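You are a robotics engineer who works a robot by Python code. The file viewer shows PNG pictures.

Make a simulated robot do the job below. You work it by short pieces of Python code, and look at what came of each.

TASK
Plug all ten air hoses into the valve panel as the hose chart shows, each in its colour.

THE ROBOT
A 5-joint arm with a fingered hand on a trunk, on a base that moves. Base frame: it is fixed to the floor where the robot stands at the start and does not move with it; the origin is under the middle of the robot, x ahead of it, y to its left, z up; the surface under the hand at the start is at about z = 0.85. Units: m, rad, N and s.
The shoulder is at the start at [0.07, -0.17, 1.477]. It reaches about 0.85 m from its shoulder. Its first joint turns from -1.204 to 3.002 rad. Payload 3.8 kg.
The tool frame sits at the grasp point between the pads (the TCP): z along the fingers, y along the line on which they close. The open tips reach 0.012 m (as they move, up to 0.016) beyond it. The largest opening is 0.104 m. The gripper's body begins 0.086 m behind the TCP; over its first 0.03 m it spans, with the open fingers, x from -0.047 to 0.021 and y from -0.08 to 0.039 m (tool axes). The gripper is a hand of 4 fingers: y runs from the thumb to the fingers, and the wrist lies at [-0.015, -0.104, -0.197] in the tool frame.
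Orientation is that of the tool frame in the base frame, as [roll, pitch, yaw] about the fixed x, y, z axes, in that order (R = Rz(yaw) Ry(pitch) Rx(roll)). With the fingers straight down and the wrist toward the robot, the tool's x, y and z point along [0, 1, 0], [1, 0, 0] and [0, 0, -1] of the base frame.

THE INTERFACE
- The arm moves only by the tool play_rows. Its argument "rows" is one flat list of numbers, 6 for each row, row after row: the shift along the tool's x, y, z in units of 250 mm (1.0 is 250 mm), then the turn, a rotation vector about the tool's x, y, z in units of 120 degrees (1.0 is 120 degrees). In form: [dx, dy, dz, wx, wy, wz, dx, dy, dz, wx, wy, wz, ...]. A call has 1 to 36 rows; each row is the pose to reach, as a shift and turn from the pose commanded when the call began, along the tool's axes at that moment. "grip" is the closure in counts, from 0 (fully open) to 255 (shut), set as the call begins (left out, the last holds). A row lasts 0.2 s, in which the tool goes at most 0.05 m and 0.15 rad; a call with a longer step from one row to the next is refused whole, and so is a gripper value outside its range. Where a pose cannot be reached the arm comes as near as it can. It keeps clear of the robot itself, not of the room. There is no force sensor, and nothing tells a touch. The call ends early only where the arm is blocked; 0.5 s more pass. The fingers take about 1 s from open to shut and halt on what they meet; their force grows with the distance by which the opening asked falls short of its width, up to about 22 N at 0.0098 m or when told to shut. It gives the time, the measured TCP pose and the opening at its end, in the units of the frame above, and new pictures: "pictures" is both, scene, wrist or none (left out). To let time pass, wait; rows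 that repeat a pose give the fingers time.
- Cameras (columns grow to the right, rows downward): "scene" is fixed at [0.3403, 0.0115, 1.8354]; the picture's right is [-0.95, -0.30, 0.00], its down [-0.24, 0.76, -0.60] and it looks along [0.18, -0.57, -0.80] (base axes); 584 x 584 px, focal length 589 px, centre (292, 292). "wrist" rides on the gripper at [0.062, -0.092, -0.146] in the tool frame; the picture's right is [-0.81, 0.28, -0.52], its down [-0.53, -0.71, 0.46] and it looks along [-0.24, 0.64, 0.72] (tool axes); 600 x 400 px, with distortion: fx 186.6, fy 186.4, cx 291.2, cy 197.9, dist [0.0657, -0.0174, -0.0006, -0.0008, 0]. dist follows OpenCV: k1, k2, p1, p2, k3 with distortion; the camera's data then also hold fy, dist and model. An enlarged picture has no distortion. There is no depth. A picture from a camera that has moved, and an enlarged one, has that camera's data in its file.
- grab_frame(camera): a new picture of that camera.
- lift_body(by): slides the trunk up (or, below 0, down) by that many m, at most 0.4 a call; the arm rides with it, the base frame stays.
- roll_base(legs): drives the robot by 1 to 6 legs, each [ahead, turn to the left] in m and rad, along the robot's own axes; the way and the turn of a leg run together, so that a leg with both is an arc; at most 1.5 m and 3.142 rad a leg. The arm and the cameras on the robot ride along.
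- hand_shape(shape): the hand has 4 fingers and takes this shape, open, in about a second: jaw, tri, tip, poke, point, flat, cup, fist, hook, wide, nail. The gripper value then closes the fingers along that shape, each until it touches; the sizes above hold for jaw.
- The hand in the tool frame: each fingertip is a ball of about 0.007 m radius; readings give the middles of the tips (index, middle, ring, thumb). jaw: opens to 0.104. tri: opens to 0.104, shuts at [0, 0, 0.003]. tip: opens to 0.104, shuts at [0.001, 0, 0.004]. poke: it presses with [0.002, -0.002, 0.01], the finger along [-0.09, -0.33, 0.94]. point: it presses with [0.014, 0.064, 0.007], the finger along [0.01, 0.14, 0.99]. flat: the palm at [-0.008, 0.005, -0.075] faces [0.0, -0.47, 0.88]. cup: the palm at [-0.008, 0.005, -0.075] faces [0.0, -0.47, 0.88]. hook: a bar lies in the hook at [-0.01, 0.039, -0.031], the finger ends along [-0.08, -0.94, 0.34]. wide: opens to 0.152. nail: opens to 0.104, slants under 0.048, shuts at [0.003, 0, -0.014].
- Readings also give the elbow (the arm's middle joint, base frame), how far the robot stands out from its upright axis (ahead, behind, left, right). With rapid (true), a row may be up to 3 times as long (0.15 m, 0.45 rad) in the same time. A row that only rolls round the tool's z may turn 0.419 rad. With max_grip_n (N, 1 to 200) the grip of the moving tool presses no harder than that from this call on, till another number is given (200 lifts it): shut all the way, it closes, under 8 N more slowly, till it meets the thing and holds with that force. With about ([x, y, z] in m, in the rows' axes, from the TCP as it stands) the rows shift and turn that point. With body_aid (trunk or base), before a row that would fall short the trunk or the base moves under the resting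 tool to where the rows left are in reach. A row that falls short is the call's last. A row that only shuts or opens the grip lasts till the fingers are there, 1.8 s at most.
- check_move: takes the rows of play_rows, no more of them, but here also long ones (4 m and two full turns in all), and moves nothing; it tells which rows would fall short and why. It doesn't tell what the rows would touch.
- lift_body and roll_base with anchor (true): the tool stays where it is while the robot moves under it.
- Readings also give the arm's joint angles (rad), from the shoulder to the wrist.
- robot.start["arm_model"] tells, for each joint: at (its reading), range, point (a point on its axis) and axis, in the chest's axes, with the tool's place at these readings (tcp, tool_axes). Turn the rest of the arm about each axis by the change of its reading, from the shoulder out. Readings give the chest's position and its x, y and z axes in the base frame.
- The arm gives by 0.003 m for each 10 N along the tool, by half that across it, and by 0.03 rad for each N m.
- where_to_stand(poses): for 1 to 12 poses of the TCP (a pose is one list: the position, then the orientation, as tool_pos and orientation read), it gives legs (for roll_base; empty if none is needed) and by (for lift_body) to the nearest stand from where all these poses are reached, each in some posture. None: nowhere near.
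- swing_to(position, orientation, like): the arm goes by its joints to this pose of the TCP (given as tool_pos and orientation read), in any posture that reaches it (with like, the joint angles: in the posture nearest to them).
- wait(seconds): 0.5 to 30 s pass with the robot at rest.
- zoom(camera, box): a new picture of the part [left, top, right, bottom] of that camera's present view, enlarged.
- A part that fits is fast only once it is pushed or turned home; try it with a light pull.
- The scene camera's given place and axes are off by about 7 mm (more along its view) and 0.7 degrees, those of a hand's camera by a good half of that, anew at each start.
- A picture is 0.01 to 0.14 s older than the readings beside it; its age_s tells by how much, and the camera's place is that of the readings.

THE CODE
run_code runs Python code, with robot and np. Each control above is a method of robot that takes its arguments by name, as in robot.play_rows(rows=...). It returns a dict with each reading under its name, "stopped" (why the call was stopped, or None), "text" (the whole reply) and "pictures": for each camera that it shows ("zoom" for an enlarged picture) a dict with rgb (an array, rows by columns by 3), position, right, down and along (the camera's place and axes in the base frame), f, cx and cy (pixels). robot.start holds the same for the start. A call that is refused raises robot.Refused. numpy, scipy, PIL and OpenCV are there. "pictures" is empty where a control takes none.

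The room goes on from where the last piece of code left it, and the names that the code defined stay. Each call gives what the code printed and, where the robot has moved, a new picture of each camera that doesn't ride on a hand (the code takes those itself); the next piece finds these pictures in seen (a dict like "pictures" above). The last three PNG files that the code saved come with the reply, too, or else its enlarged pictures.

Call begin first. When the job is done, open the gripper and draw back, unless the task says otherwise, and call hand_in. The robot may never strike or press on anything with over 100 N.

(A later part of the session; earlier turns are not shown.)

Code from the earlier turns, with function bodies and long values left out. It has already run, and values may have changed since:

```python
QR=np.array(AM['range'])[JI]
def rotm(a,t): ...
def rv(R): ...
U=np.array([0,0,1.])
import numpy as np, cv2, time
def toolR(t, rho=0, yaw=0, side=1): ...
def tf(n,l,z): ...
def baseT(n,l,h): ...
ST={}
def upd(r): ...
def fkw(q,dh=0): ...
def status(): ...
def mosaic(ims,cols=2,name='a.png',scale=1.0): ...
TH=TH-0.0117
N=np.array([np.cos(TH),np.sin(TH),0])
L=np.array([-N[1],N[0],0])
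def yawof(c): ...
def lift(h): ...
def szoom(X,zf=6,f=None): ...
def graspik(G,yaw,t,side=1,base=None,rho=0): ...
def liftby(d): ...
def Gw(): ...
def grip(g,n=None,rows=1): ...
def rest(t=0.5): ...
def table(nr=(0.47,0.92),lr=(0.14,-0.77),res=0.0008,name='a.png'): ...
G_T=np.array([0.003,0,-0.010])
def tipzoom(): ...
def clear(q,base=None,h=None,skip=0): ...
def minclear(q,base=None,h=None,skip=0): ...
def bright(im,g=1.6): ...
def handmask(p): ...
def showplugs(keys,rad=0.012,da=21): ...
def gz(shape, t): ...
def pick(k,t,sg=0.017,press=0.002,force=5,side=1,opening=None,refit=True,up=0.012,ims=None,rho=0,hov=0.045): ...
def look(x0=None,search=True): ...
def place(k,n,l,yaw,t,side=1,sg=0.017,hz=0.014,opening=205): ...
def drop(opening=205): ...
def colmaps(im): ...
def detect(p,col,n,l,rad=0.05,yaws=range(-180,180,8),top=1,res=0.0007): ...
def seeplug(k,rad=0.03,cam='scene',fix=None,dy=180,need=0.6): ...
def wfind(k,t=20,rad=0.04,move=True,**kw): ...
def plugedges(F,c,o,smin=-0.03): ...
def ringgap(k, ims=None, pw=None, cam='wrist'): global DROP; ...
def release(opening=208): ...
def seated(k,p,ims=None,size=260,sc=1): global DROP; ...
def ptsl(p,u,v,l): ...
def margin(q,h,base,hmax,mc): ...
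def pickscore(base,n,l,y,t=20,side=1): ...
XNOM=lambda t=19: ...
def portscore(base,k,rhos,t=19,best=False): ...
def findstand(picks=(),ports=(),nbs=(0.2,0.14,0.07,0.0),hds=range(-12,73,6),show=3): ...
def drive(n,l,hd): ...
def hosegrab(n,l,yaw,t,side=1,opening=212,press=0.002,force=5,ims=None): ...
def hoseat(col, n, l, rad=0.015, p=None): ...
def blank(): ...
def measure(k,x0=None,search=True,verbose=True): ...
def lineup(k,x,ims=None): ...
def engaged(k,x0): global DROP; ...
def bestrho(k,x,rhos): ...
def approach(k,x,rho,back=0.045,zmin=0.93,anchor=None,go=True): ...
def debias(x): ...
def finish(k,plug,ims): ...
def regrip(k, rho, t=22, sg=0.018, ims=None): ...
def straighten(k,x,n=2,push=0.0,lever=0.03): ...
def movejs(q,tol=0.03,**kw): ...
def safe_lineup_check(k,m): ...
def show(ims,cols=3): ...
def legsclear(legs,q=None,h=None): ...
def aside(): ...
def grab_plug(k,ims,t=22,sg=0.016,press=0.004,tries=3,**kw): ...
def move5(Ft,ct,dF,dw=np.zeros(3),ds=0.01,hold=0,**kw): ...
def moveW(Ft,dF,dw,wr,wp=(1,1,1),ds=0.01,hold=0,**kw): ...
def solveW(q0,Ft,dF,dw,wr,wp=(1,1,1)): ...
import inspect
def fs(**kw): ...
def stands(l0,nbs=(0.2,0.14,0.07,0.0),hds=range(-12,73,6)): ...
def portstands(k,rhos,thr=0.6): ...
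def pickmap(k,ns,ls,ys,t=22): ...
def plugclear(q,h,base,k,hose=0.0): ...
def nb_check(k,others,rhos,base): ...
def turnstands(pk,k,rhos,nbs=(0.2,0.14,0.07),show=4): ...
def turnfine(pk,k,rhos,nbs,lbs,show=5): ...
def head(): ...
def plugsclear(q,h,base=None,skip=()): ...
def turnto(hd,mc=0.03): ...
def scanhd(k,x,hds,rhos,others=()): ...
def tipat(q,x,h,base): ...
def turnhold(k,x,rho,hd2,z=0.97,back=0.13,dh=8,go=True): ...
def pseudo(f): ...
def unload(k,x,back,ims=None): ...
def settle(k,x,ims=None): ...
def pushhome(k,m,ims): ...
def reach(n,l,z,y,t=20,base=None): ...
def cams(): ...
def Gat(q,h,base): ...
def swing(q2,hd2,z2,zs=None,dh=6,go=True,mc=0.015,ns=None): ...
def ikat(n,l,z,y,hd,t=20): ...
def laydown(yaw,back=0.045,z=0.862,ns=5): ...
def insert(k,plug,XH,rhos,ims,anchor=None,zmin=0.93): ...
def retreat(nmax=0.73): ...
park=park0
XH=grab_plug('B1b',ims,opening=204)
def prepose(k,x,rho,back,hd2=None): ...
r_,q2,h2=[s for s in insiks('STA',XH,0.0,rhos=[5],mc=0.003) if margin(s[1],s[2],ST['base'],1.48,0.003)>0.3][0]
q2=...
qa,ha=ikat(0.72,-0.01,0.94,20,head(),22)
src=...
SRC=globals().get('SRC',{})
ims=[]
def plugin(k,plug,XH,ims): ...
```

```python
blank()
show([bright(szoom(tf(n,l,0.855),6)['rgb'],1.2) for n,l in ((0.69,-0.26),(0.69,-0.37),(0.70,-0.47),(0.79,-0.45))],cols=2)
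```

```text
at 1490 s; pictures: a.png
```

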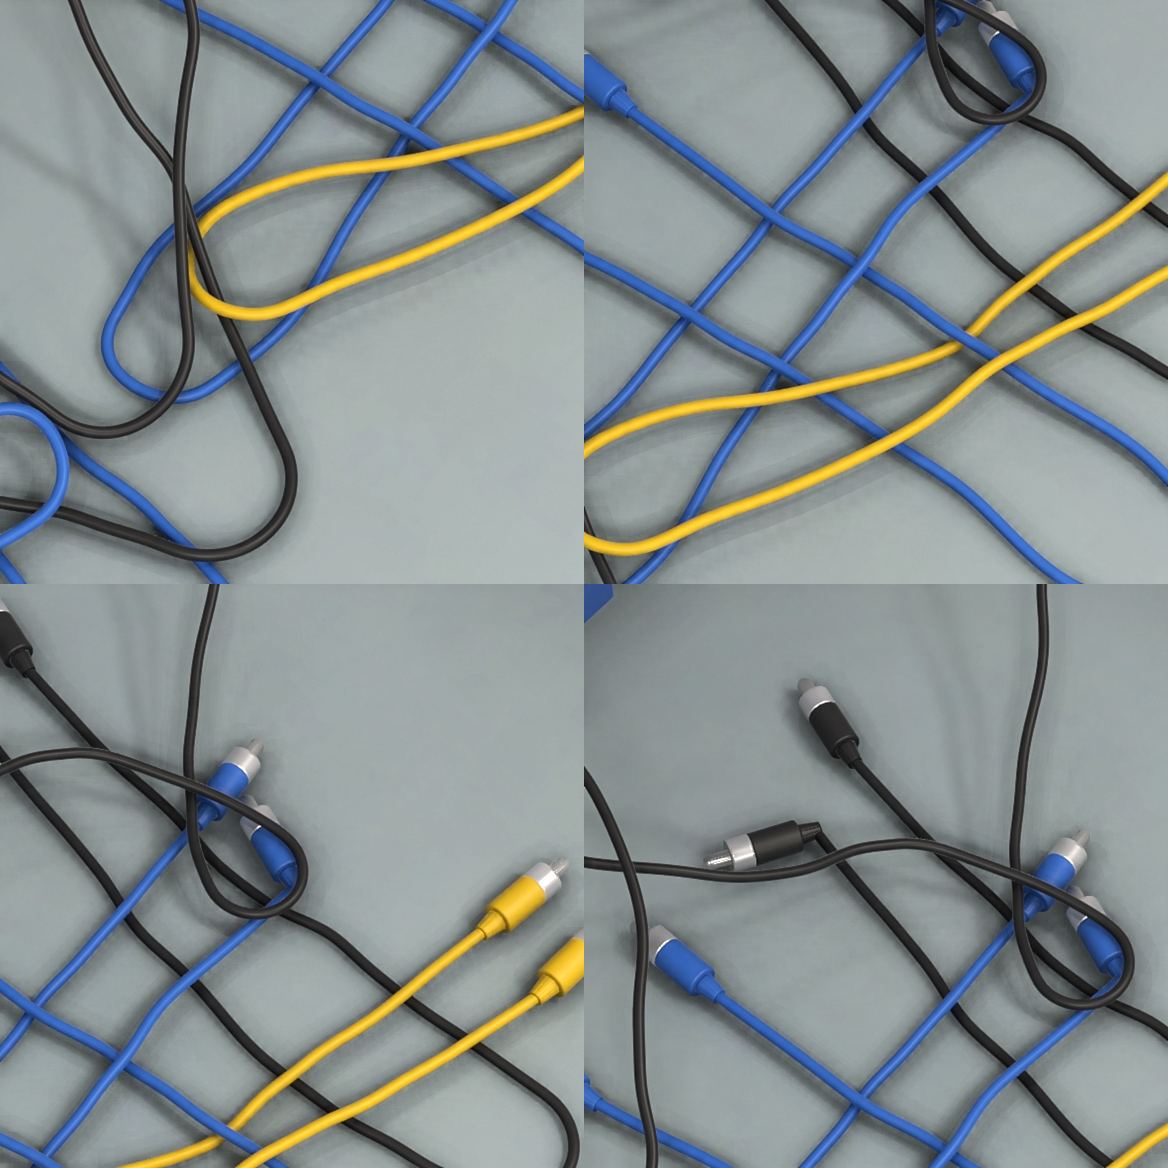

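```python
blank()
hy=hoseat('Y',0.655,-0.305); print(hy)
b=ST['base']
print([(hd,round(float(pickscore((b[0],b[1],TH+np.radians(hd)),hy[0],hy[1],hy[2],20)),2)) for hd in range(30,85,6)])
print(findstand(picks=[(hy[0],hy[1],hy[2],20)],show=8))
def hiq(n,l,z,base,ys=range(-30,91,15),ts=(0,20,40)):
    out=[]
    for y in ys:
        for t in ts:
            r=reach(n,l,z,y,t,base)
            if r and r[0]>0.3: out.append((y,t,float(r[1])))
    return out
for hd in (20,40,55):
    B=(b[0],b[1],TH+np.radians(hd)); print(hd,hiq(0.62,-0.24,1.27,B),'|',hiq(0.78,-0.70,1.22,B),'|',hiq(0.51,-0.70,0.87,B))
```

```text
(np.float64(0.6497270831987523), np.float64(-0.30223203746570165), 62.30324275082483)
[(30, 1.0), (36, 1.0), (42, 1.0), (48, -1.0), (54, -1.0), (60, -1.0), (66, -1.0), (72, -1.0), (78, -1.0), (84, -1.0)]
current 1.00 of 391 [(1.0, 0.14, -0.202, 30), (0.97, 0.14, -0.202, 36), (1.0, 0.14, -0.162, 30), (0.98, 0.14, -0.202, 24), (0.98, 0.07, -0.202, 30), (1.0, 0.07, -0.242, 30), (0.98, 0.07, -0.202, 36), (1.0, 0.07, -0.242, 36)]
(1, (1.0, 0.14, -0.202, 30))
20 [] | [(-30, 40, 1.45), (75, 40, 1.43), (90, 20, 1.45)] | [(-15, 20, 1.46), (0, 20, 1.42), (45, 0, 1.45), (60, 40, 1.44), (75, 0, 1.46), (75, 20, 1.43), (75, 40, 1.38), (90, 0, 1.43), (90, 20, 1.39), (90, 40, 1.32)]
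40 [] | [] | [(-30, 40, 1.41), (30, 0, 1.45)]
55 [] | [(60, 40, 1.29), (75, 20, 1.31)] | [(-30, 40, 1.46), (75, 20, 1.35), (90, 20, 1.34)]
at 1490 s; pictures: a.png
```

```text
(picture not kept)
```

```python
blank()
from scipy.optimize import least_squares
def posik(P,q0,h,hd=None,R0=None,w=0.02,wq=0.004):
    # joints that put the pinch at P (table frame) at trunk height h and heading hd, orientation soft
    b=ST['base']; hd=head() if hd is None else hd; c=np.array([b[0],b[1],0]); Rz=rotm(U,np.radians(hd-head())); Pw=c+Rz.T@(tf(*P)-c)
    dh=h-ST['cp'][2]; R0=fkw(q0,dh)[1] if R0 is None else Rz.T@R0
    def f(q):
        p,R=fkw(q,dh)[:2]; return np.r_[p+R@G_T-Pw,w*rv(R@R0.T),wq*(q-q0)]
    lo=QR[:,0]+0.12; hi=QR[:,1]-0.12; lo[2]=0.45
    s=least_squares(f,np.clip(q0,lo+1e-3,hi-1e-3),bounds=(lo,hi)); return s.x,np.linalg.norm(s.fun[:3])
def trace(pts,go=True,q0=None,h0=None,hd0=None,step=0.05,mc=0.015,pc=0.015,ds=0.015,yaw=None,t=20,w=0.02):
    # pts: (n,l,z,h,hd); straight legs of the pinch point, base turns and trunk moves interleaved
    b=ST['base']; B=lambda hd:(b[0],b[1],TH+np.radians(hd)); q=ST['q'].copy() if q0 is None else q0; h=ST['cp'][2] if h0 is None else h0; hd=head() if hd0 is None else hd0
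    cur=np.r_[Gat(q,h,B(hd)),h,hd]; plan=[]
    for tg in pts:
        tg=np.array([cur[i] if v is None else v for i,v in enumerate(tg)],float); ns=int(max(np.linalg.norm(tg[:3]-cur[:3])/step,abs(tg[4]-cur[4])/5,abs(tg[3]-cur[3])/0.03))+1; cm=(9,''); pm=(9,''); em=0
        for s in np.linspace(0,1,ns+1)[1:]:
            a=cur+(tg-cur)*s; R0=None if yaw is None else toolR(np.radians(t),0,np.radians(yaw))
            qn,e=posik(a[:3],q,a[3],a[4],R0,w); em=max(em,e)
            hm=max(h,a[3])
            for qq,hh,dd in ((q,hm,hd),(q,hm,a[4]),((q+qn)/2,hm,a[4]),(qn,hm,a[4]),(qn,a[3],a[4])):
                c=clear(qq,B(dd),hh); kk=min(c,key=c.get); cm=min(cm,(c[kk],kk)); pm=min(pm,plugsclear(qq,hh,B(dd)))
            q,h,hd=qn,a[3],a[4]; plan.append((q,h,hd))
        R=rotm(U,np.radians(hd-head()))@fkw(q,0)[1]
        print('  to',tg.round(2),'q',q.round(2),'err %.3f clear %.3f %s plugs %.3f %s yaw %.0f tilt %.0f'%(em,*cm,*pm,np.degrees(yawof(R[:,0])),np.degrees(np.arccos(-R[2,2]))))
        assert not go or (cm[0]>mc and pm[0]>pc and em<0.02); cur=tg
    if not go: return q
    for q,h,hd in plan:
        if h>ST['cp'][2]+0.002: lift(h)
        if abs(hd-head())>1: upd(robot.roll_base(legs=[[0,float(np.radians(hd-head()))]]))
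        movejs(q,ds=ds,da=0.08)
        if h<ST['cp'][2]-0.002: lift(h)
    rest()
qg,hg=graspik(tf(hy[0],hy[1],0.857),np.radians(hy[2]),np.radians(20)); print(qg,hg)
trace([(0.64,-0.28,0.93,min(1.48,hg+0.07),None),(0.61,-0.22,1.08,1.48,None),(0.58,-0.2,1.27,1.48,None),(0.55,-0.45,1.27,1.48,22),(0.62,-0.68,1.27,1.48,15),(0.79,-0.70,1.25,1.48,20),(0.7,-0.71,1.08,1.45,20),(0.51,-0.71,0.88,1.42,15)],go=False,q0=qg,h0=hg+0.02)
```

```text
[-0.3619  0.6381  2.1689 -1.2857  1.5467] 1.279650381519724
  to [ 0.64 -0.28  0.93  1.35 31.62] q [-0.33  0.56  2.2  -1.33  1.48] err 0.000 clear 0.047 table plugs 0.130 V3B yaw 63 tilt 21
  to [ 0.61 -0.22  1.08  1.48 31.62] q [-0.25  0.36  2.29 -1.47  1.31] err 0.000 clear 0.100 table plugs 0.144 V2B yaw 64 tilt 24
  to [ 0.58 -0.2   1.27  1.48 31.62] q [ 0.26  0.17  2.39 -1.89 -0.43] err 0.089 clear 0.223 table plugs 0.227 V2B yaw 138 tilt 26
  to [ 0.55 -0.45  1.27  1.48 22.  ] q [-0.08  0.81  2.39 -1.89 -0.52] err 0.116 clear 0.232 reg plugs 0.264 FDB yaw 161 tilt 64
  to [ 0.62 -0.68  1.27  1.48 15.  ] q [-0.33  1.32  2.16 -1.76 -0.37] err 0.079 clear 0.228 muf plugs 0.295 V4B yaw -174 tilt 92
  to [ 0.79 -0.7   1.25  1.48 20.  ] q [ 0.1   1.07  1.6  -1.24 -0.81] err 0.000 clear 0.081 muf plugs 0.283 PLB yaw -170 tilt 87
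  to [ 0.7  -0.71  1.08  1.45 20.  ] q [-0.3   1.07  1.64 -1.1  -0.49] err 0.000 clear 0.081 muf plugs 0.157 PLB yaw -178 tilt 80
  to [ 0.51 -0.71  0.88  1.42 15.  ] q [-0.53  0.82  1.59 -0.92 -0.46] err 0.000 clear -0.002 table plugs 0.157 PLB yaw 166 tilt 64
at 1490 s; pictures: a.png
```

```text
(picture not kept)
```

```python
blank()
print([(nb,lb,[hd for hd in range(6,70,6) if pickscore(baseT(nb,lb,np.radians(hd)),*hy,20)>0.7]) for nb in (0.0,0.04) for lb in (-0.2,-0.3,-0.4)])
drive(0.0,-0.3,36)
qg,hg=graspik(tf(hy[0],hy[1],0.857),np.radians(hy[2]),np.radians(20)); print(qg,hg)
trace([(0.64,-0.28,0.93,min(1.48,hg+0.07),None),(0.62,-0.23,1.08,1.48,None),(0.62,-0.2,1.27,1.48,None),(0.6,-0.45,1.27,1.48,26),(0.62,-0.68,1.27,1.48,15),(0.77,-0.70,1.25,1.48,20),(0.68,-0.71,1.08,1.45,20),(0.51,-0.71,0.88,1.42,15)],go=False,q0=qg,h0=hg+0.02)
```

```text
[(0.0, -0.2, [12, 18]), (0.0, -0.3, [30, 36, 42, 48, 54]), (0.0, -0.4, [48, 54, 60, 66]), (0.04, -0.2, [12, 18, 24, 30, 48]), (0.04, -0.3, [30, 36, 42, 48, 54, 60, 66]), (0.04, -0.4, [48, 54, 60, 66])]
legs [[0.0, -0.019], [-0.155, 0.0], [0.0, 0.096]] 0.13009588820783188
tcp(T) [ 0.509  -0.6496  1.0203] q [-1.016  1.312  1.904 -1.253  2.218] h 1.485 base(T) [ 0.0025 -0.2992] hd 35.7 w 0.0193
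[ 0.0733  0.4863  1.7121 -1.2366  1.3267] 1.2937646193628178
  to [ 0.64 -0.28  0.93  1.36 35.67] q [ 0.09  0.44  1.73 -1.27  1.3 ] err 0.000 clear 0.047 table plugs 0.130 V3B yaw 63 tilt 21
  to [ 0.62 -0.23  1.08  1.48 35.67] q [ 0.15  0.35  1.83 -1.41  1.24] err 0.000 clear 0.103 table plugs 0.145 V2B yaw 64 tilt 23
  to [ 0.62 -0.2   1.27  1.48 35.67] q [ 0.47  0.34  2.12 -1.89  1.14] err 0.000 clear 0.221 sol plugs 0.218 V2B yaw 67 tilt 27
  to [ 0.6  -0.45  1.27  1.48 26.  ] q [ 0.16  0.79  2.32 -1.87  1.44] err 0.000 clear 0.265 panel plugs 0.335 FDB yaw 51 tilt 26
  to [ 0.62 -0.68  1.27  1.48 15.  ] q [ 0.14  1.    1.98 -1.6   1.53] err 0.000 clear 0.272 muf plugs 0.393 PLB yaw 35 tilt 30
  to [ 0.77 -0.7   1.25  1.48 20.  ] q [ 0.49  0.86  1.32 -1.12  1.24] err 0.000 clear 0.142 panel plugs 0.317 PLB yaw 42 tilt 30
  to [ 0.68 -0.71  1.08  1.45 20.  ] q [ 0.02  0.92  1.44 -0.99  1.58] err 0.000 clear 0.142 panel plugs 0.223 PLB yaw 41 tilt 25
  to [ 0.51 -0.71  0.88  1.42 15.  ] q [-0.28  0.74  1.45 -0.8   1.67] err 0.000 clear 0.024 table plugs 0.223 PLB yaw 35 tilt 16
at 1496 s; pictures: scene, a.png
```

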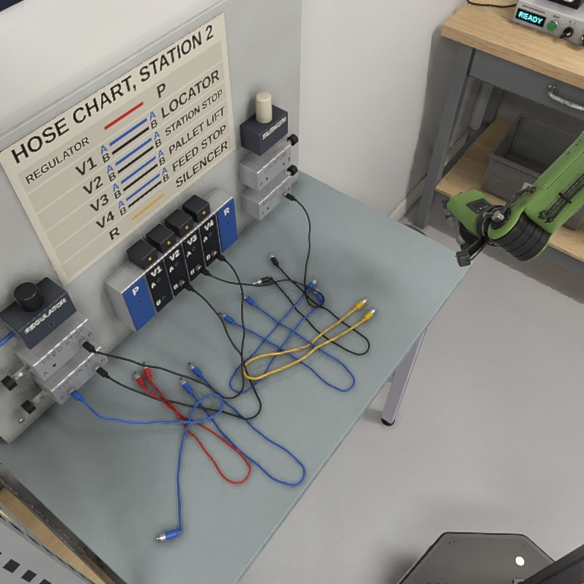

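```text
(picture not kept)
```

```python
blank(); ims=[]
hosegrab(hy[0]-0.002,hy[1]+0.003,hy[2],20,opening=212,ims=ims)
trace([(0.645,-0.28,0.93,ST['cp'][2]+0.06,None)])
ims.append(bright(tipzoom()['rgb'][:300,50:450],1.3)); show(ims); mosaic(cams(),name='b.png')
```

```text
hose width 0.0001
  to [ 0.64 -0.28  0.93  1.34 35.68] q [ 0.11  0.45  1.77 -1.32  1.3 ] err 0.000 clear 0.024 table plugs 0.135 V3B yaw 63 tilt 21
at 1518 s; pictures: scene, a.png, b.png
```

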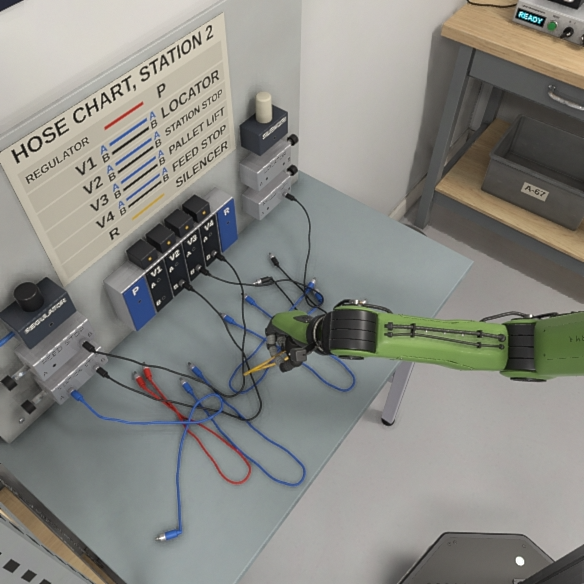

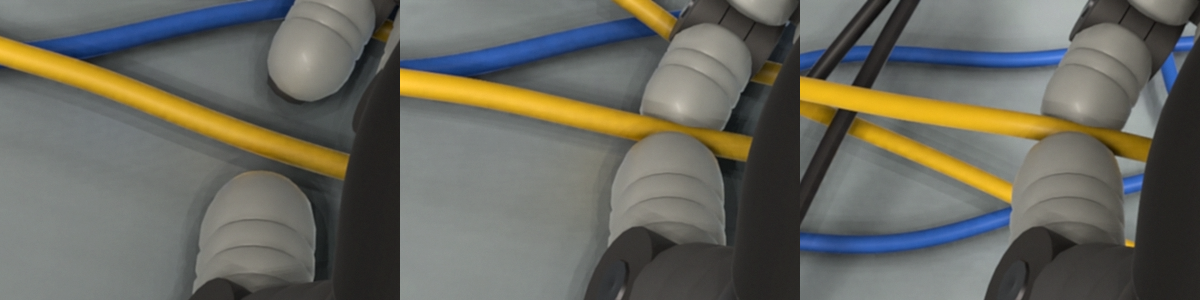

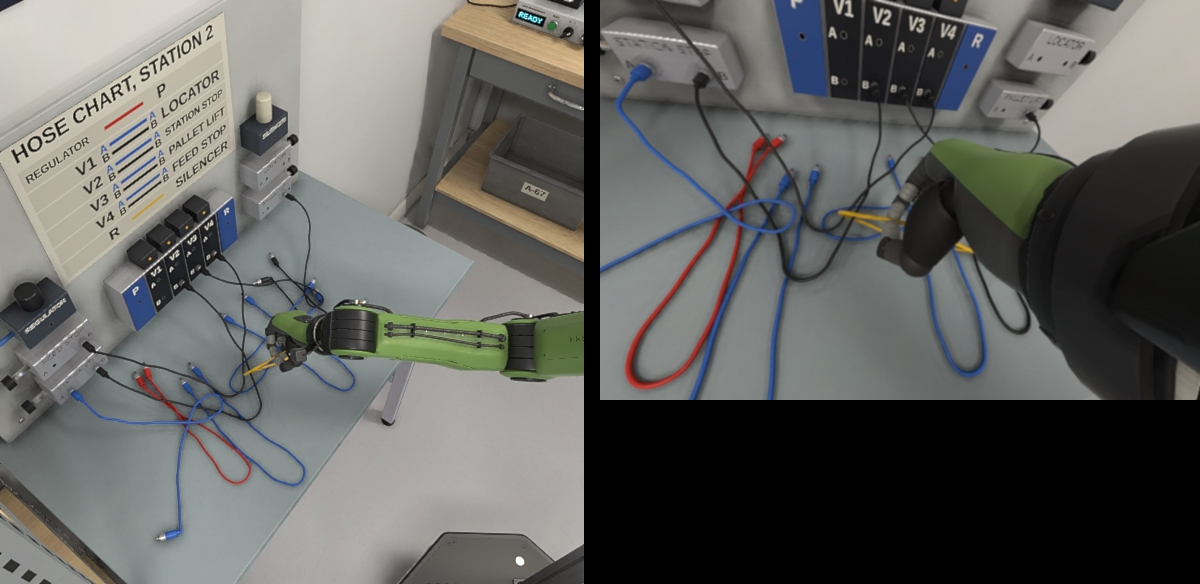

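```python
blank(); ims=[]
grip(255,12); rest()
trace([(0.64,-0.22,1.0,1.41,None)]); ims+=cams()
trace([(0.63,-0.19,1.09,1.48,None)]); ims+=cams(); mosaic(ims)
```

```text
to [ 0.64 -0.22  1.    1.41 35.68] q [ 0.21  0.33  1.72 -1.36  1.22] err 0.000 clear 0.096 table plugs 0.138 V2B yaw 64 tilt 23
  to [ 0.63 -0.19  1.09  1.48 35.68] q [ 0.26  0.28  1.76 -1.43  1.19] err 0.000 clear 0.164 table plugs 0.169 V2B yaw 64 tilt 25
at 1537 s; pictures: scene, a.png
```

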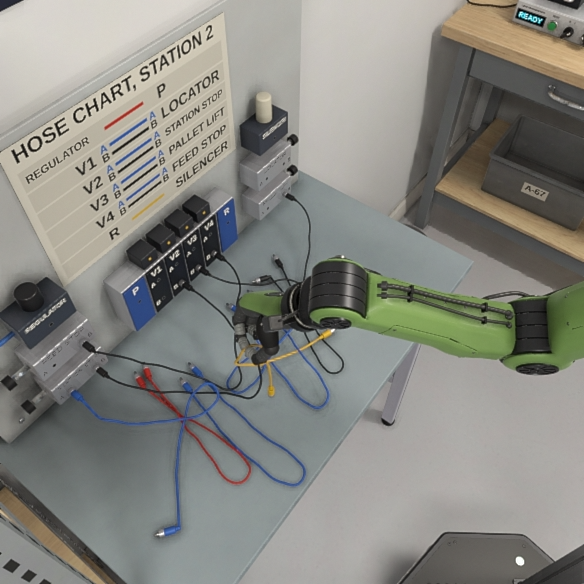

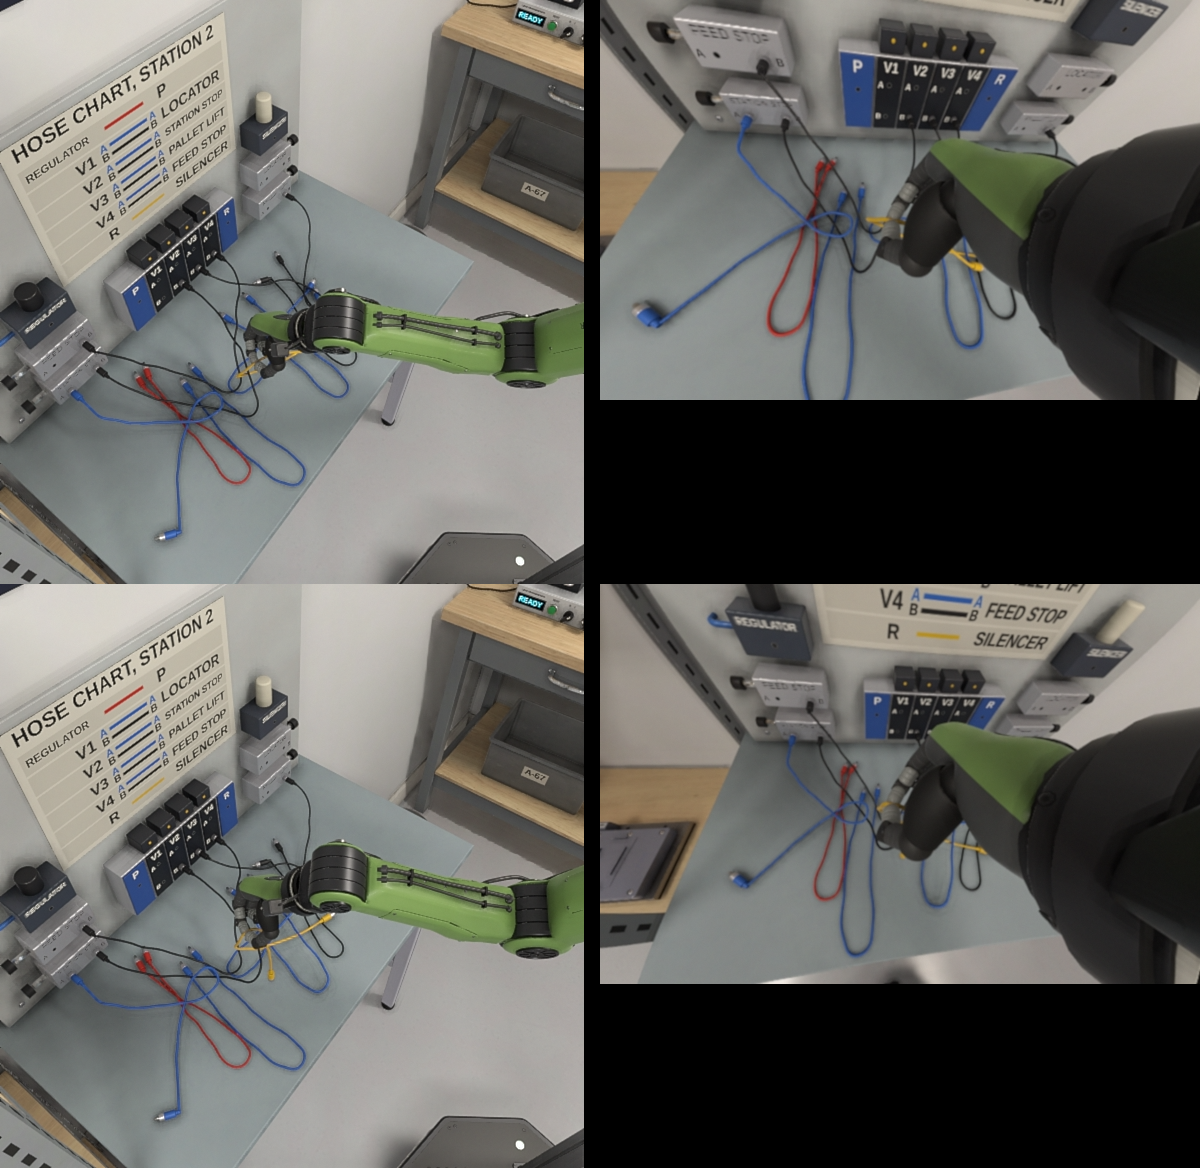

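```python
blank()
mosaic([bright(robot.zoom(camera='scene',box=[170,250,380,460])['pictures']['zoom']['rgb'],1.2),bright(robot.zoom(camera='wrist',box=[200,130,420,350])['pictures']['zoom']['rgb'],1.2)])
```

```text
at 1537 s; pictures: a.png
```

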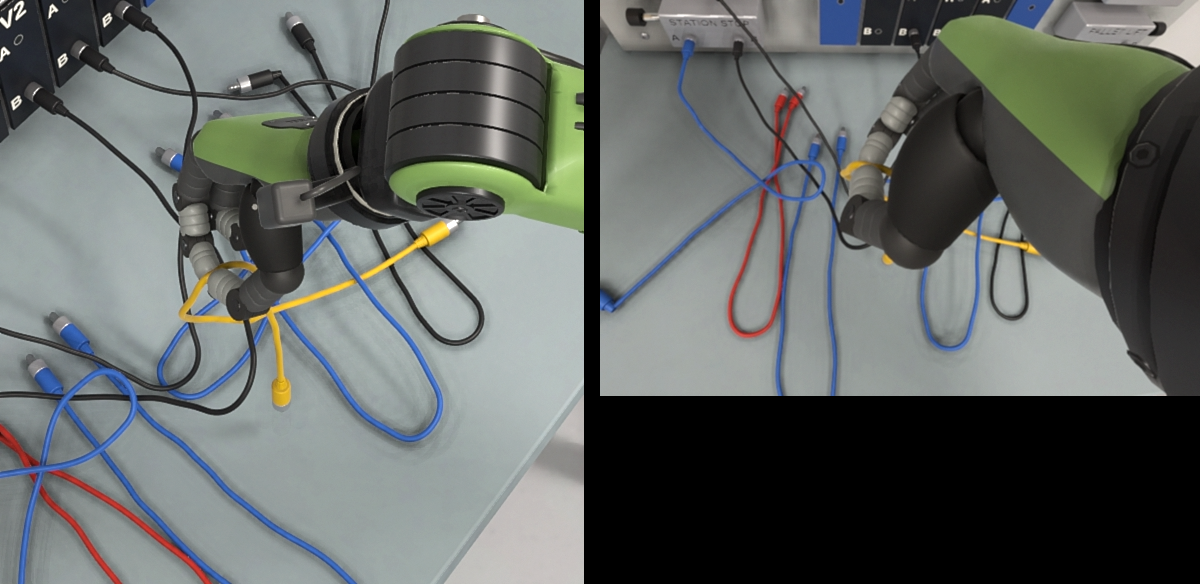

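```python
blank(); ims=[]
def sz(box=(150,220,390,460)): return bright(robot.zoom(camera='scene',box=list(box))['pictures']['zoom']['rgb'],1.2)
trace([(0.61,-0.14,1.14,1.48,None)],ds=0.01); ims.append(sz())
trace([(0.59,-0.10,1.18,1.48,None)],ds=0.01); ims.append(sz()); mosaic(ims)
```

```text
to [ 0.61 -0.14  1.14  1.48 35.68] q [ 0.35  0.18  1.83 -1.59  1.14] err 0.000 clear 0.211 sol plugs 0.216 FDB yaw 66 tilt 28
  to [ 0.59 -0.1   1.18  1.48 35.68] q [ 0.43  0.1   1.88 -1.7   1.12] err 0.000 clear 0.237 reg plugs 0.229 FDB yaw 67 tilt 32
at 1546 s; pictures: scene, a.png
```

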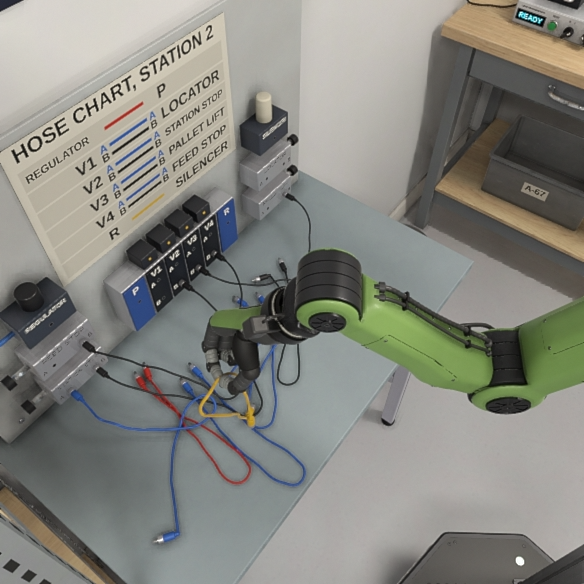

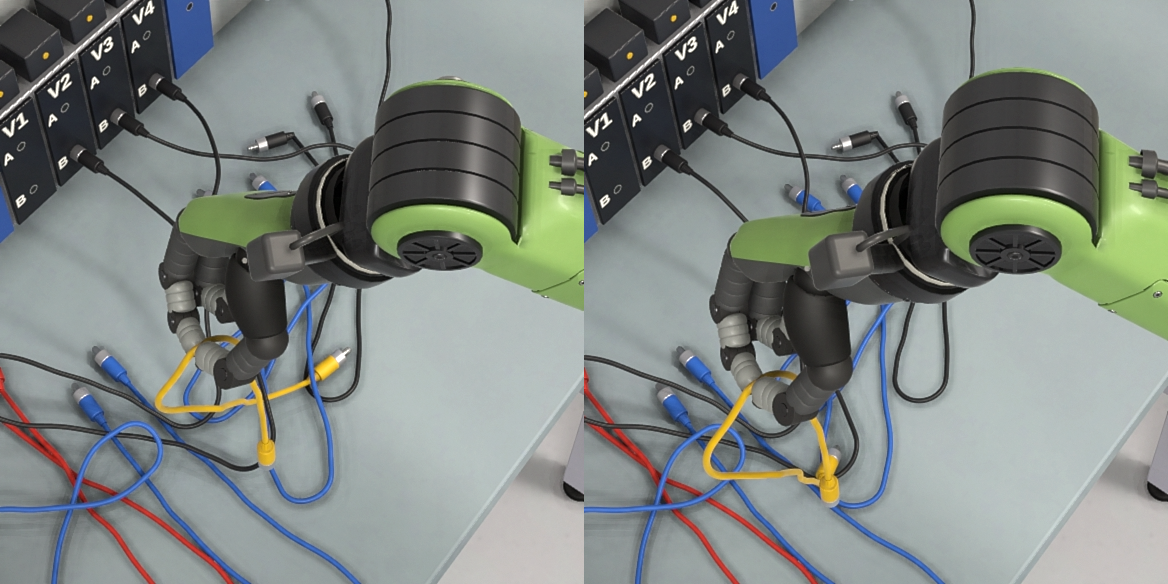

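```python
blank(); ims=[]
trace([(0.59,-0.10,1.22,1.48,None)],ds=0.01); ims.append(sz((120,260,360,500)))
trace([(0.60,-0.13,1.27,1.48,None)],ds=0.01); ims.append(sz((120,260,360,500))); mosaic(ims)
```

```text
to [ 0.59 -0.1   1.22  1.48 35.68] q [ 0.51  0.1   1.92 -1.81  1.11] err 0.000 clear 0.237 rack plugs 0.255 FDB yaw 67 tilt 32
  to [ 0.6  -0.13  1.27  1.48 35.68] q [ 0.54  0.17  2.04 -1.89  1.11] err 0.000 clear 0.237 rack plugs 0.281 FDB yaw 68 tilt 31
at 1552 s; pictures: scene, a.png
```

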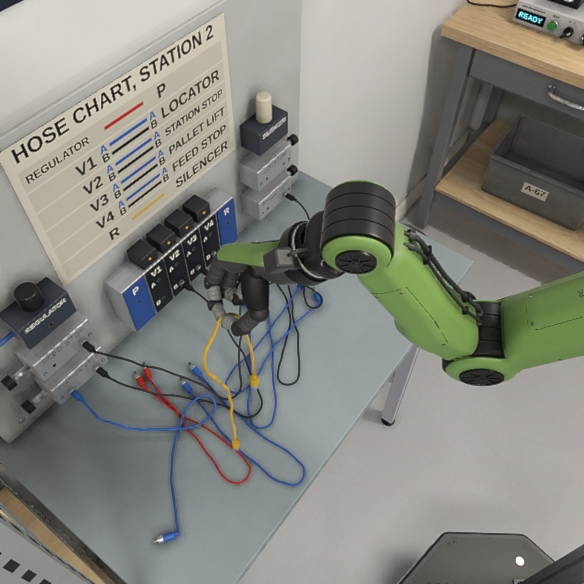

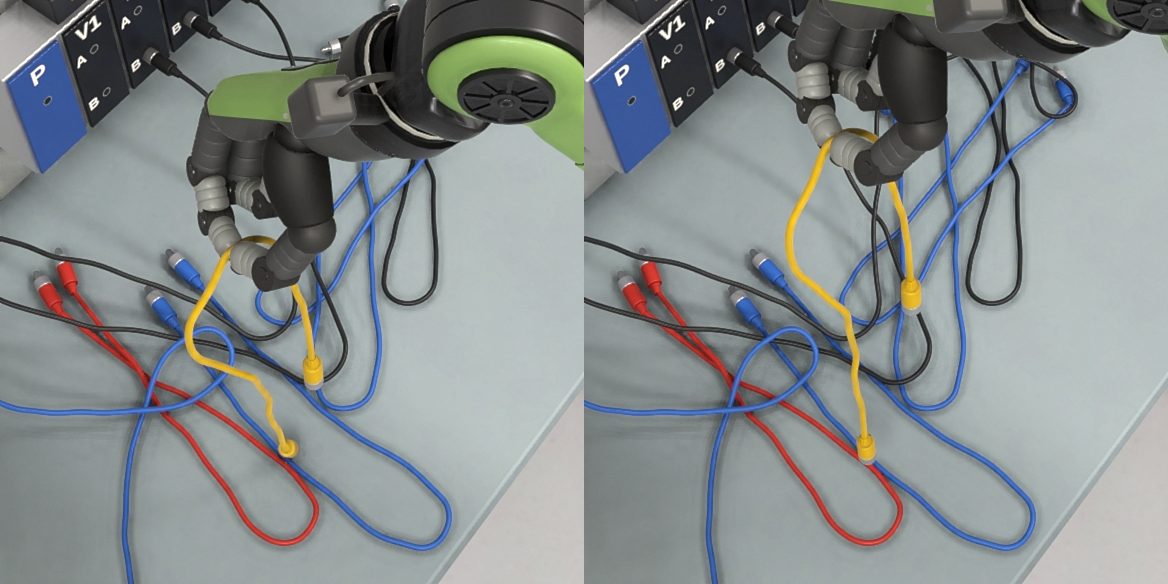

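```python
blank(); ims=[]
trace([(0.59,-0.45,1.27,1.48,26),(0.62,-0.68,1.27,1.48,17),(0.81,-0.69,1.25,1.48,22)],ds=0.012)
upd(robot.wait(seconds=1.5)); mosaic([sz((230,60,470,300)),cams()[1]])
```

```text
to [ 0.59 -0.45  1.27  1.48 26.  ] q [ 0.11  0.82  2.36 -1.86  1.51] err 0.000 clear 0.264 rack plugs 0.320 FDB yaw 51 tilt 28
  to [ 0.62 -0.68  1.27  1.48 17.  ] q [ 0.    1.12  2.   -1.57  1.71] err 0.000 clear 0.277 muf plugs 0.393 PLB yaw 36 tilt 33
  to [ 0.81 -0.69  1.25  1.48 22.  ] q [ 0.58  0.85  1.14 -0.96  1.2 ] err 0.000 clear 0.101 panel plugs 0.307 PLB yaw 45 tilt 32
at 1599 s; pictures: scene, a.png
```

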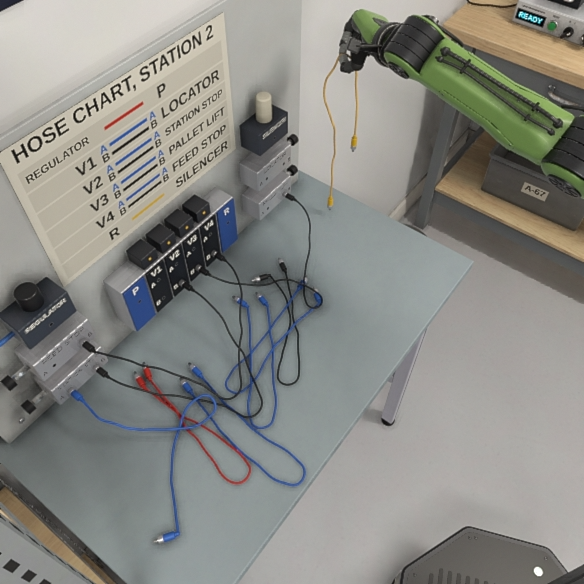

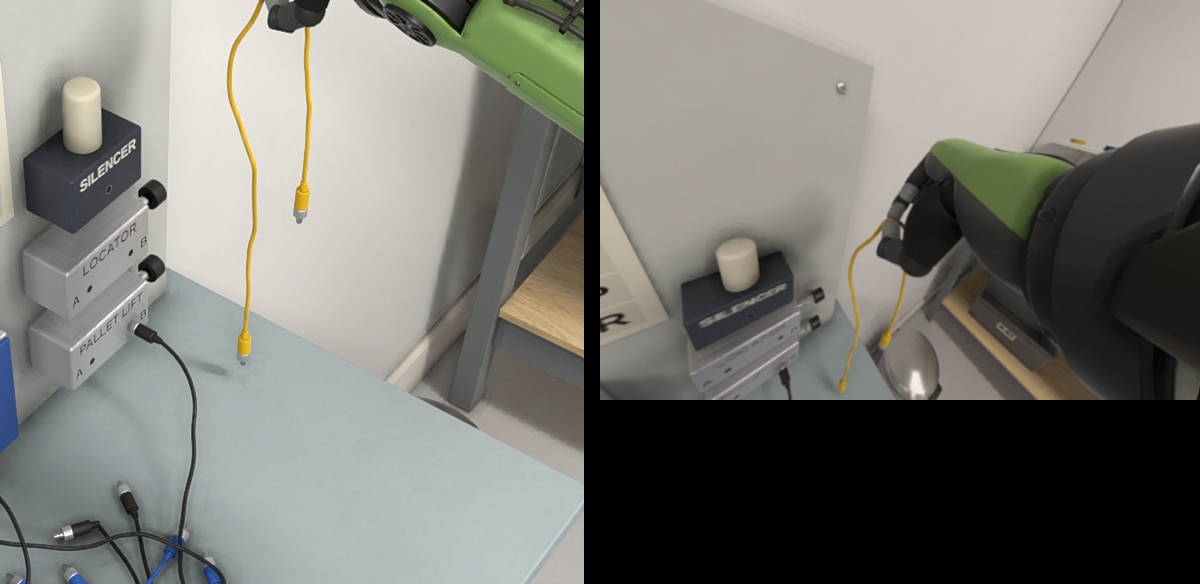

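```python
blank(); ims=[]
trace([(0.79,-0.685,1.215,1.48,22),(0.66,-0.675,1.07,1.44,20),(0.54,-0.67,0.95,1.43,18),(0.515,-0.63,0.875,1.40,18)],ds=0.012,step=0.035)
ims.append(sz((270,130,510,370)))
grip(205,200); rest(); ims.append(bright(tipzoom()['rgb'],1.2)); mosaic(ims)
```

```text
to [ 0.79 -0.68  1.22  1.48 22.  ] q [ 0.46  0.85  1.21 -0.96  1.3 ] err 0.000 clear 0.100 panel plugs 0.277 PLB yaw 45 tilt 31
  to [ 0.66 -0.68  1.07  1.44 20.  ] q [-0.07  0.93  1.6  -1.04  1.68] err 0.000 clear 0.121 panel plugs 0.221 PLB yaw 42 tilt 26
  to [ 0.54 -0.67  0.95  1.43 18.  ] q [-0.35  0.85  1.67 -0.94  1.8 ] err 0.000 clear 0.093 table plugs 0.221 PLB yaw 39 tilt 19
  to [ 0.52 -0.63  0.88  1.4  18.  ] q [-0.33  0.71  1.64 -0.93  1.7 ] err 0.000 clear 0.020 table plugs 0.274 PLB yaw 38 tilt 17
at 1636 s; pictures: scene, a.png
```

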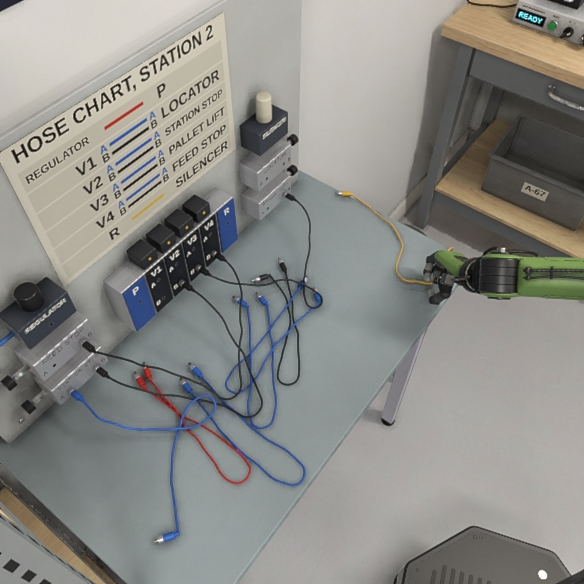

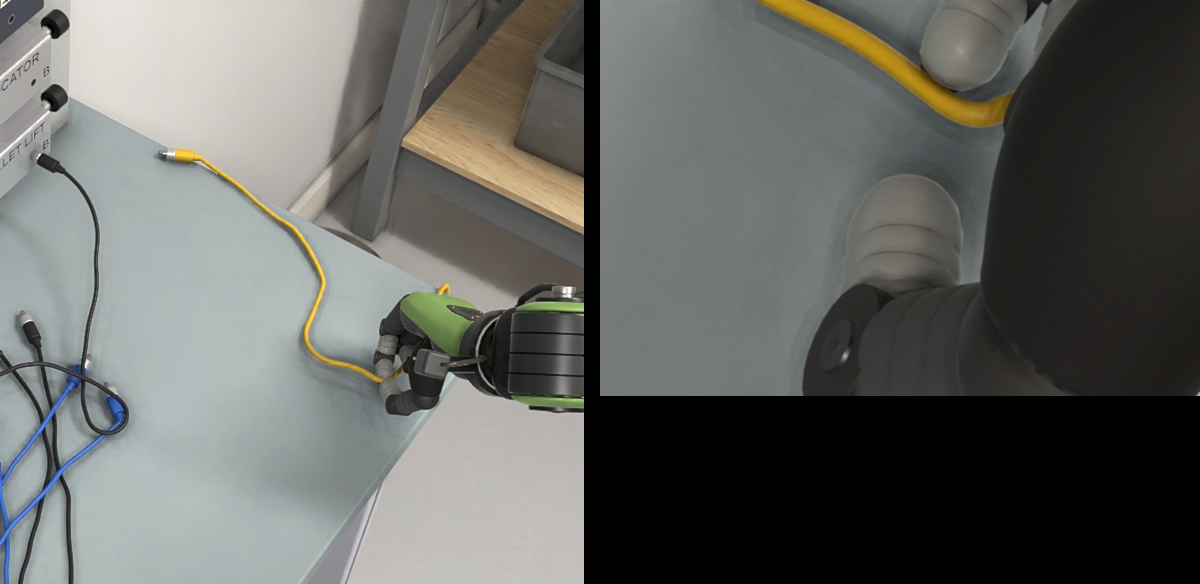

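```python
blank()
status()
mosaic([sz((400,215,500,315)),bright(robot.zoom(camera='wrist',box=[200,100,460,360])['pictures']['zoom']['rgb'],1.2)]); table((0.45,0.92),(-0.45,-0.85),name='b.png')
```

```text
tcp(T) [ 0.5209 -0.6235  0.8631] q [-0.326  0.709  1.632 -0.923  1.688] h 1.399 base(T) [ 0.0011 -0.2984] hd 18.8 w 0.021
at 1636 s; pictures: a.png, b.png
```

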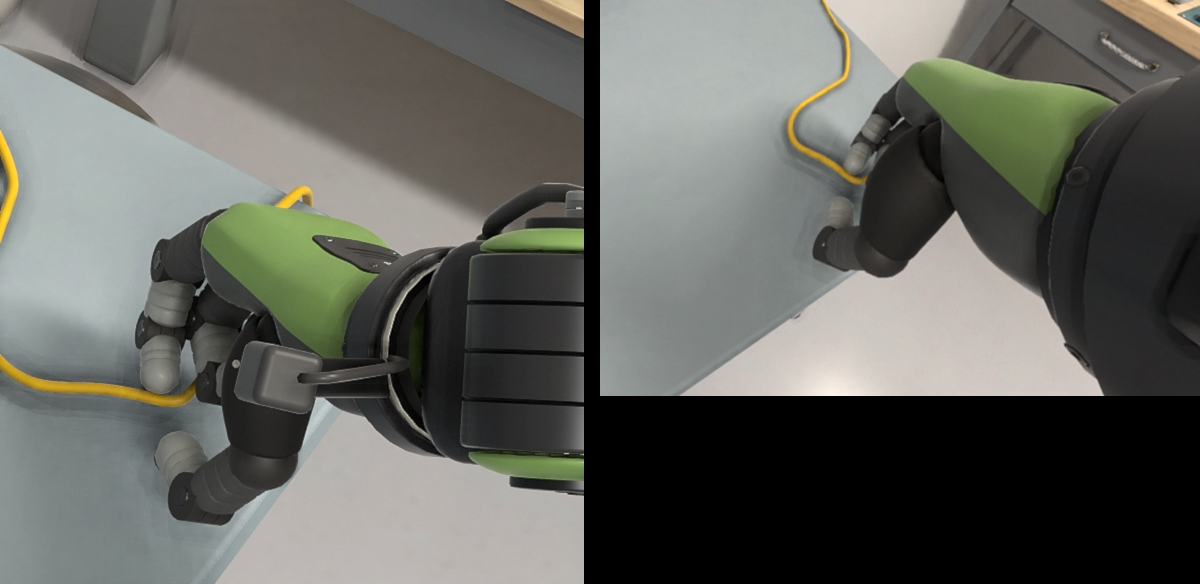

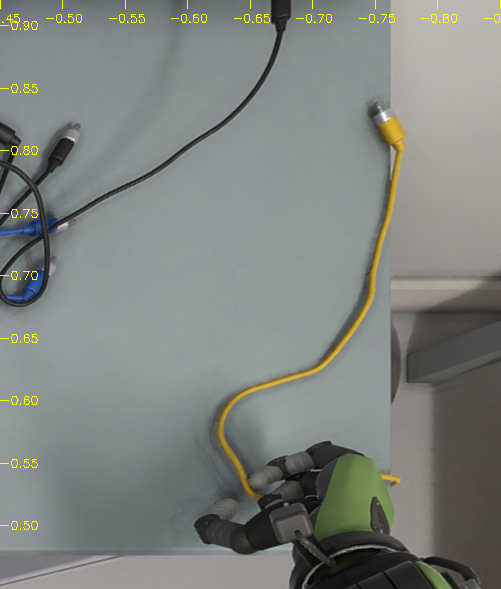

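```python
blank(); ims=[]
tilt=np.arccos(-ST['R'][2,2]); d=gz('nail',tilt)-0.002-Gw()[2]; print(np.degrees(tilt),d,minclear(ST['q'],None,ST['cp'][2]+d))
liftby(d); grip(255,12); rest()
ims.append(bright(tipzoom()['rgb'],1.2)); ims.append(sz((330,160,490,320))); mosaic(ims); status()
```

```text
17.208443610261348 -0.020445819313887115 ('table', -0.003)
tcp(T) [ 0.5208 -0.6232  0.8433] q [-0.326  0.709  1.63  -0.923  1.688] h 1.380 base(T) [ 0.0008 -0.2997] hd 18.8 w 0.0001
at 1640 s; pictures: scene, a.png
```

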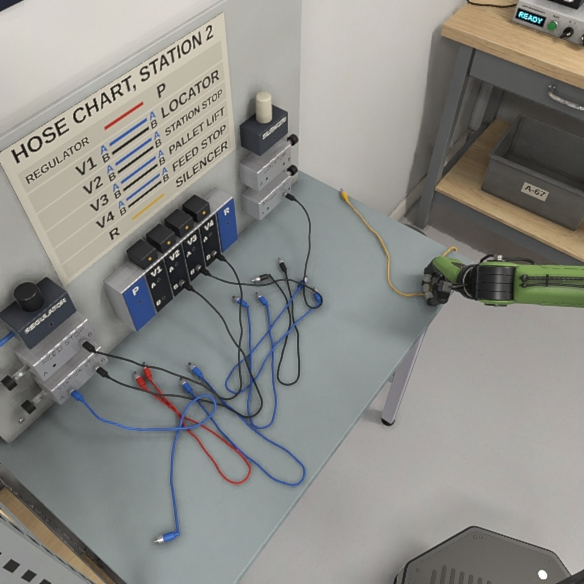

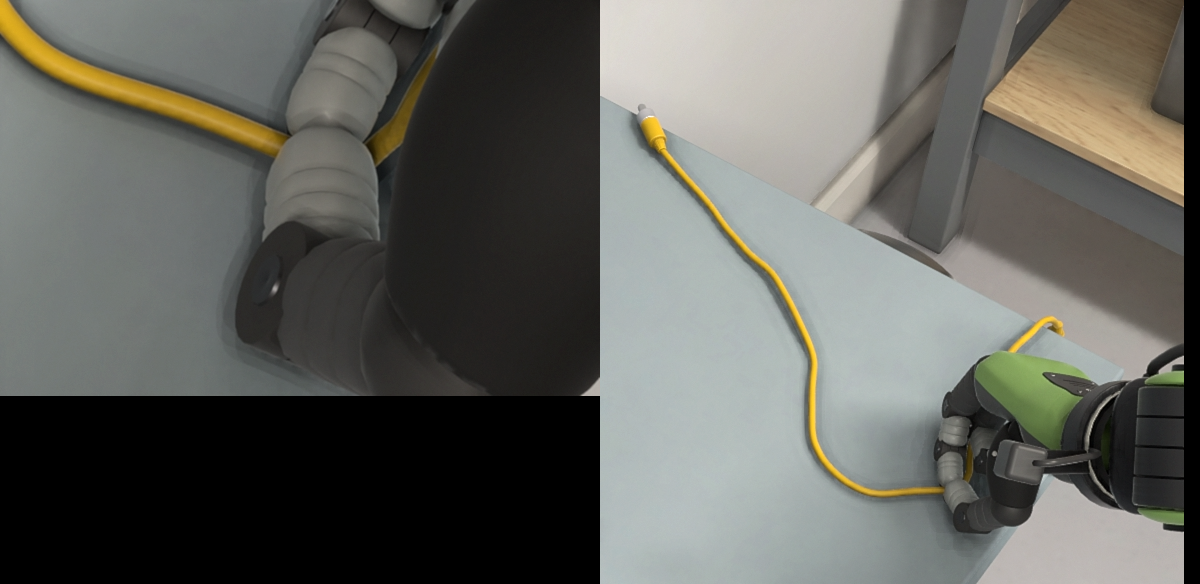

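```python
blank(); ims=[]
liftby(0.007); moveW(G_T,0.03*L+0.01*N,np.zeros(3),np.eye(3)*0.02,ds=0.01); rest()
ims.append(bright(tipzoom()['rgb'],1.2)); ims.append(sz((330,160,490,320))); mosaic(ims); status()
```

```text
tcp(T) [ 0.5306 -0.5932  0.8504] q [-0.264  0.644  1.648 -0.986  1.62 ] h 1.386 base(T) [ 0.0018 -0.2998] hd 18.8 w 0.0001
at 1643 s; pictures: scene, a.png
```

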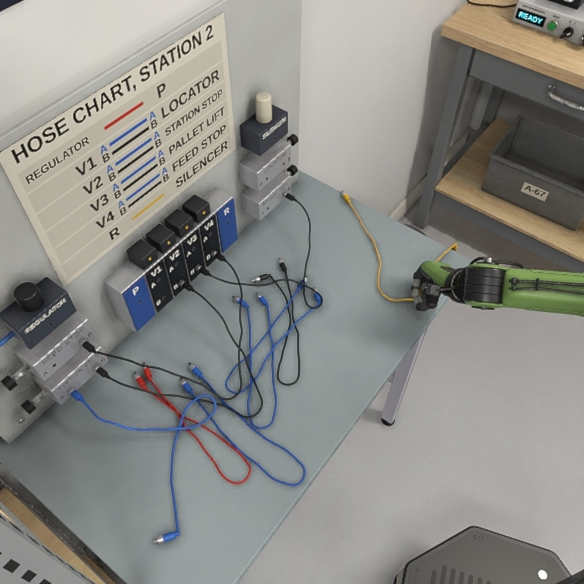

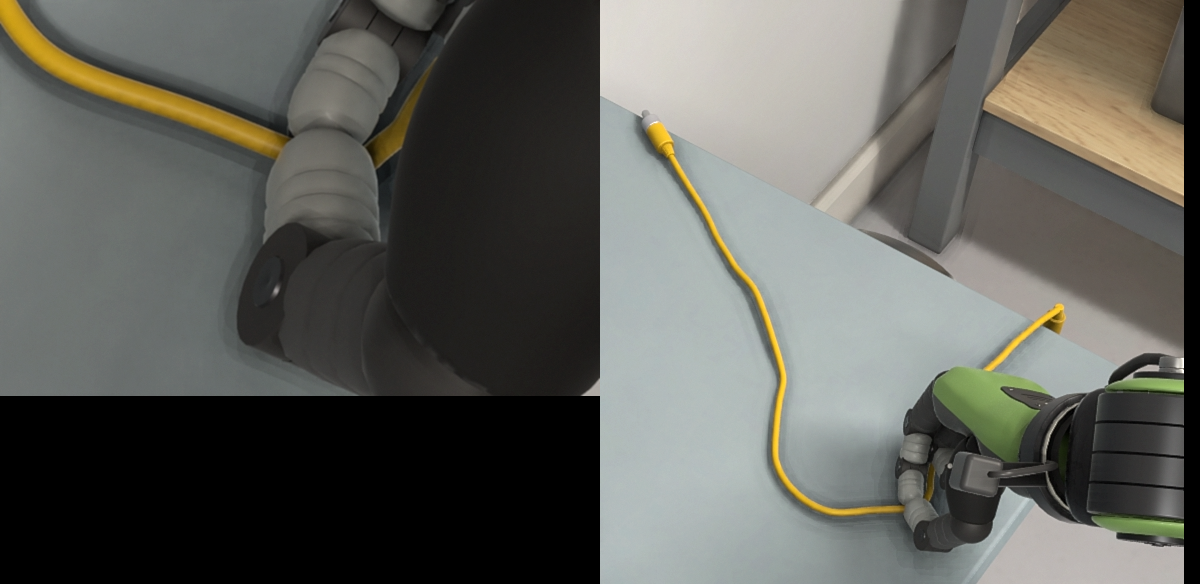

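```python
blank(); ims=[]
pts=[(0.55,-0.59,0.95,1.46,None),(0.60,-0.61,1.10,1.48,None),(0.70,-0.64,1.25,1.48,24)]
q=trace(pts,go=False)
q=trace([(0.76,-0.63,1.25,1.48,30)],go=False,q0=q,h0=1.48,hd0=24,yaw=85,w=0.03)
trace([(0.65,-0.64,1.09,1.45,28),(0.52,-0.66,0.95,1.40,24),(0.515,-0.66,0.865,1.32,24)],go=False,q0=q,h0=1.48,hd0=30,yaw=85,w=0.03)
trace(pts,ds=0.012); mosaic([sz((230,60,470,300)),cams()[1]])
```

```text
to [ 0.55 -0.59  0.95  1.46 18.78] q [-0.21  0.64  1.65 -1.03  1.59] err 0.000 clear 0.030 table plugs 0.249 PLB yaw 39 tilt 18
  to [ 0.6  -0.61  1.1   1.48 18.78] q [-0.12  0.82  1.86 -1.31  1.65] err 0.000 clear 0.100 table plugs 0.245 PLB yaw 39 tilt 21
  to [ 0.7  -0.64  1.25  1.48 24.  ] q [ 0.1   1.06  1.77 -1.42  1.6 ] err 0.000 clear 0.191 muf plugs 0.264 PLB yaw 42 tilt 31
  to [ 0.76 -0.63  1.25  1.48 30.  ] q [-0.48  1.59  1.58 -0.78  2.06] err 0.005 clear 0.126 muf plugs 0.308 PLB yaw 70 tilt 35
  to [ 0.65 -0.64  1.09  1.45 28.  ] q [-0.79  1.58  1.71 -0.8   2.17] err 0.005 clear 0.126 muf plugs 0.221 PLB yaw 69 tilt 19
  to [ 0.52 -0.66  0.95  1.4  24.  ] q [-1.01  1.55  1.75 -0.57  2.15] err 0.005 clear 0.091 table plugs 0.219 PLB yaw 74 tilt 2
  to [ 0.52 -0.66  0.86  1.32 24.  ] q [-1.02  1.55  1.72 -0.49  2.15] err 0.005 clear 0.006 table plugs 0.258 PLB yaw 75 tilt 3
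  to [ 0.55 -0.59  0.95  1.46 18.78] q [-0.21  0.64  1.65 -1.03  1.59] err 0.000 clear 0.030 table plugs 0.249 PLB yaw 39 tilt 18
  to [ 0.6  -0.61  1.1   1.48 18.78] q [-0.12  0.82  1.86 -1.31  1.65] err 0.000 clear 0.100 table plugs 0.245 PLB yaw 39 tilt 21
  to [ 0.7  -0.64  1.25  1.48 24.  ] q [ 0.1   1.06  1.77 -1.42  1.6 ] err 0.000 clear 0.191 muf plugs 0.264 PLB yaw 42 tilt 31
at 1671 s; pictures: scene, a.png
```

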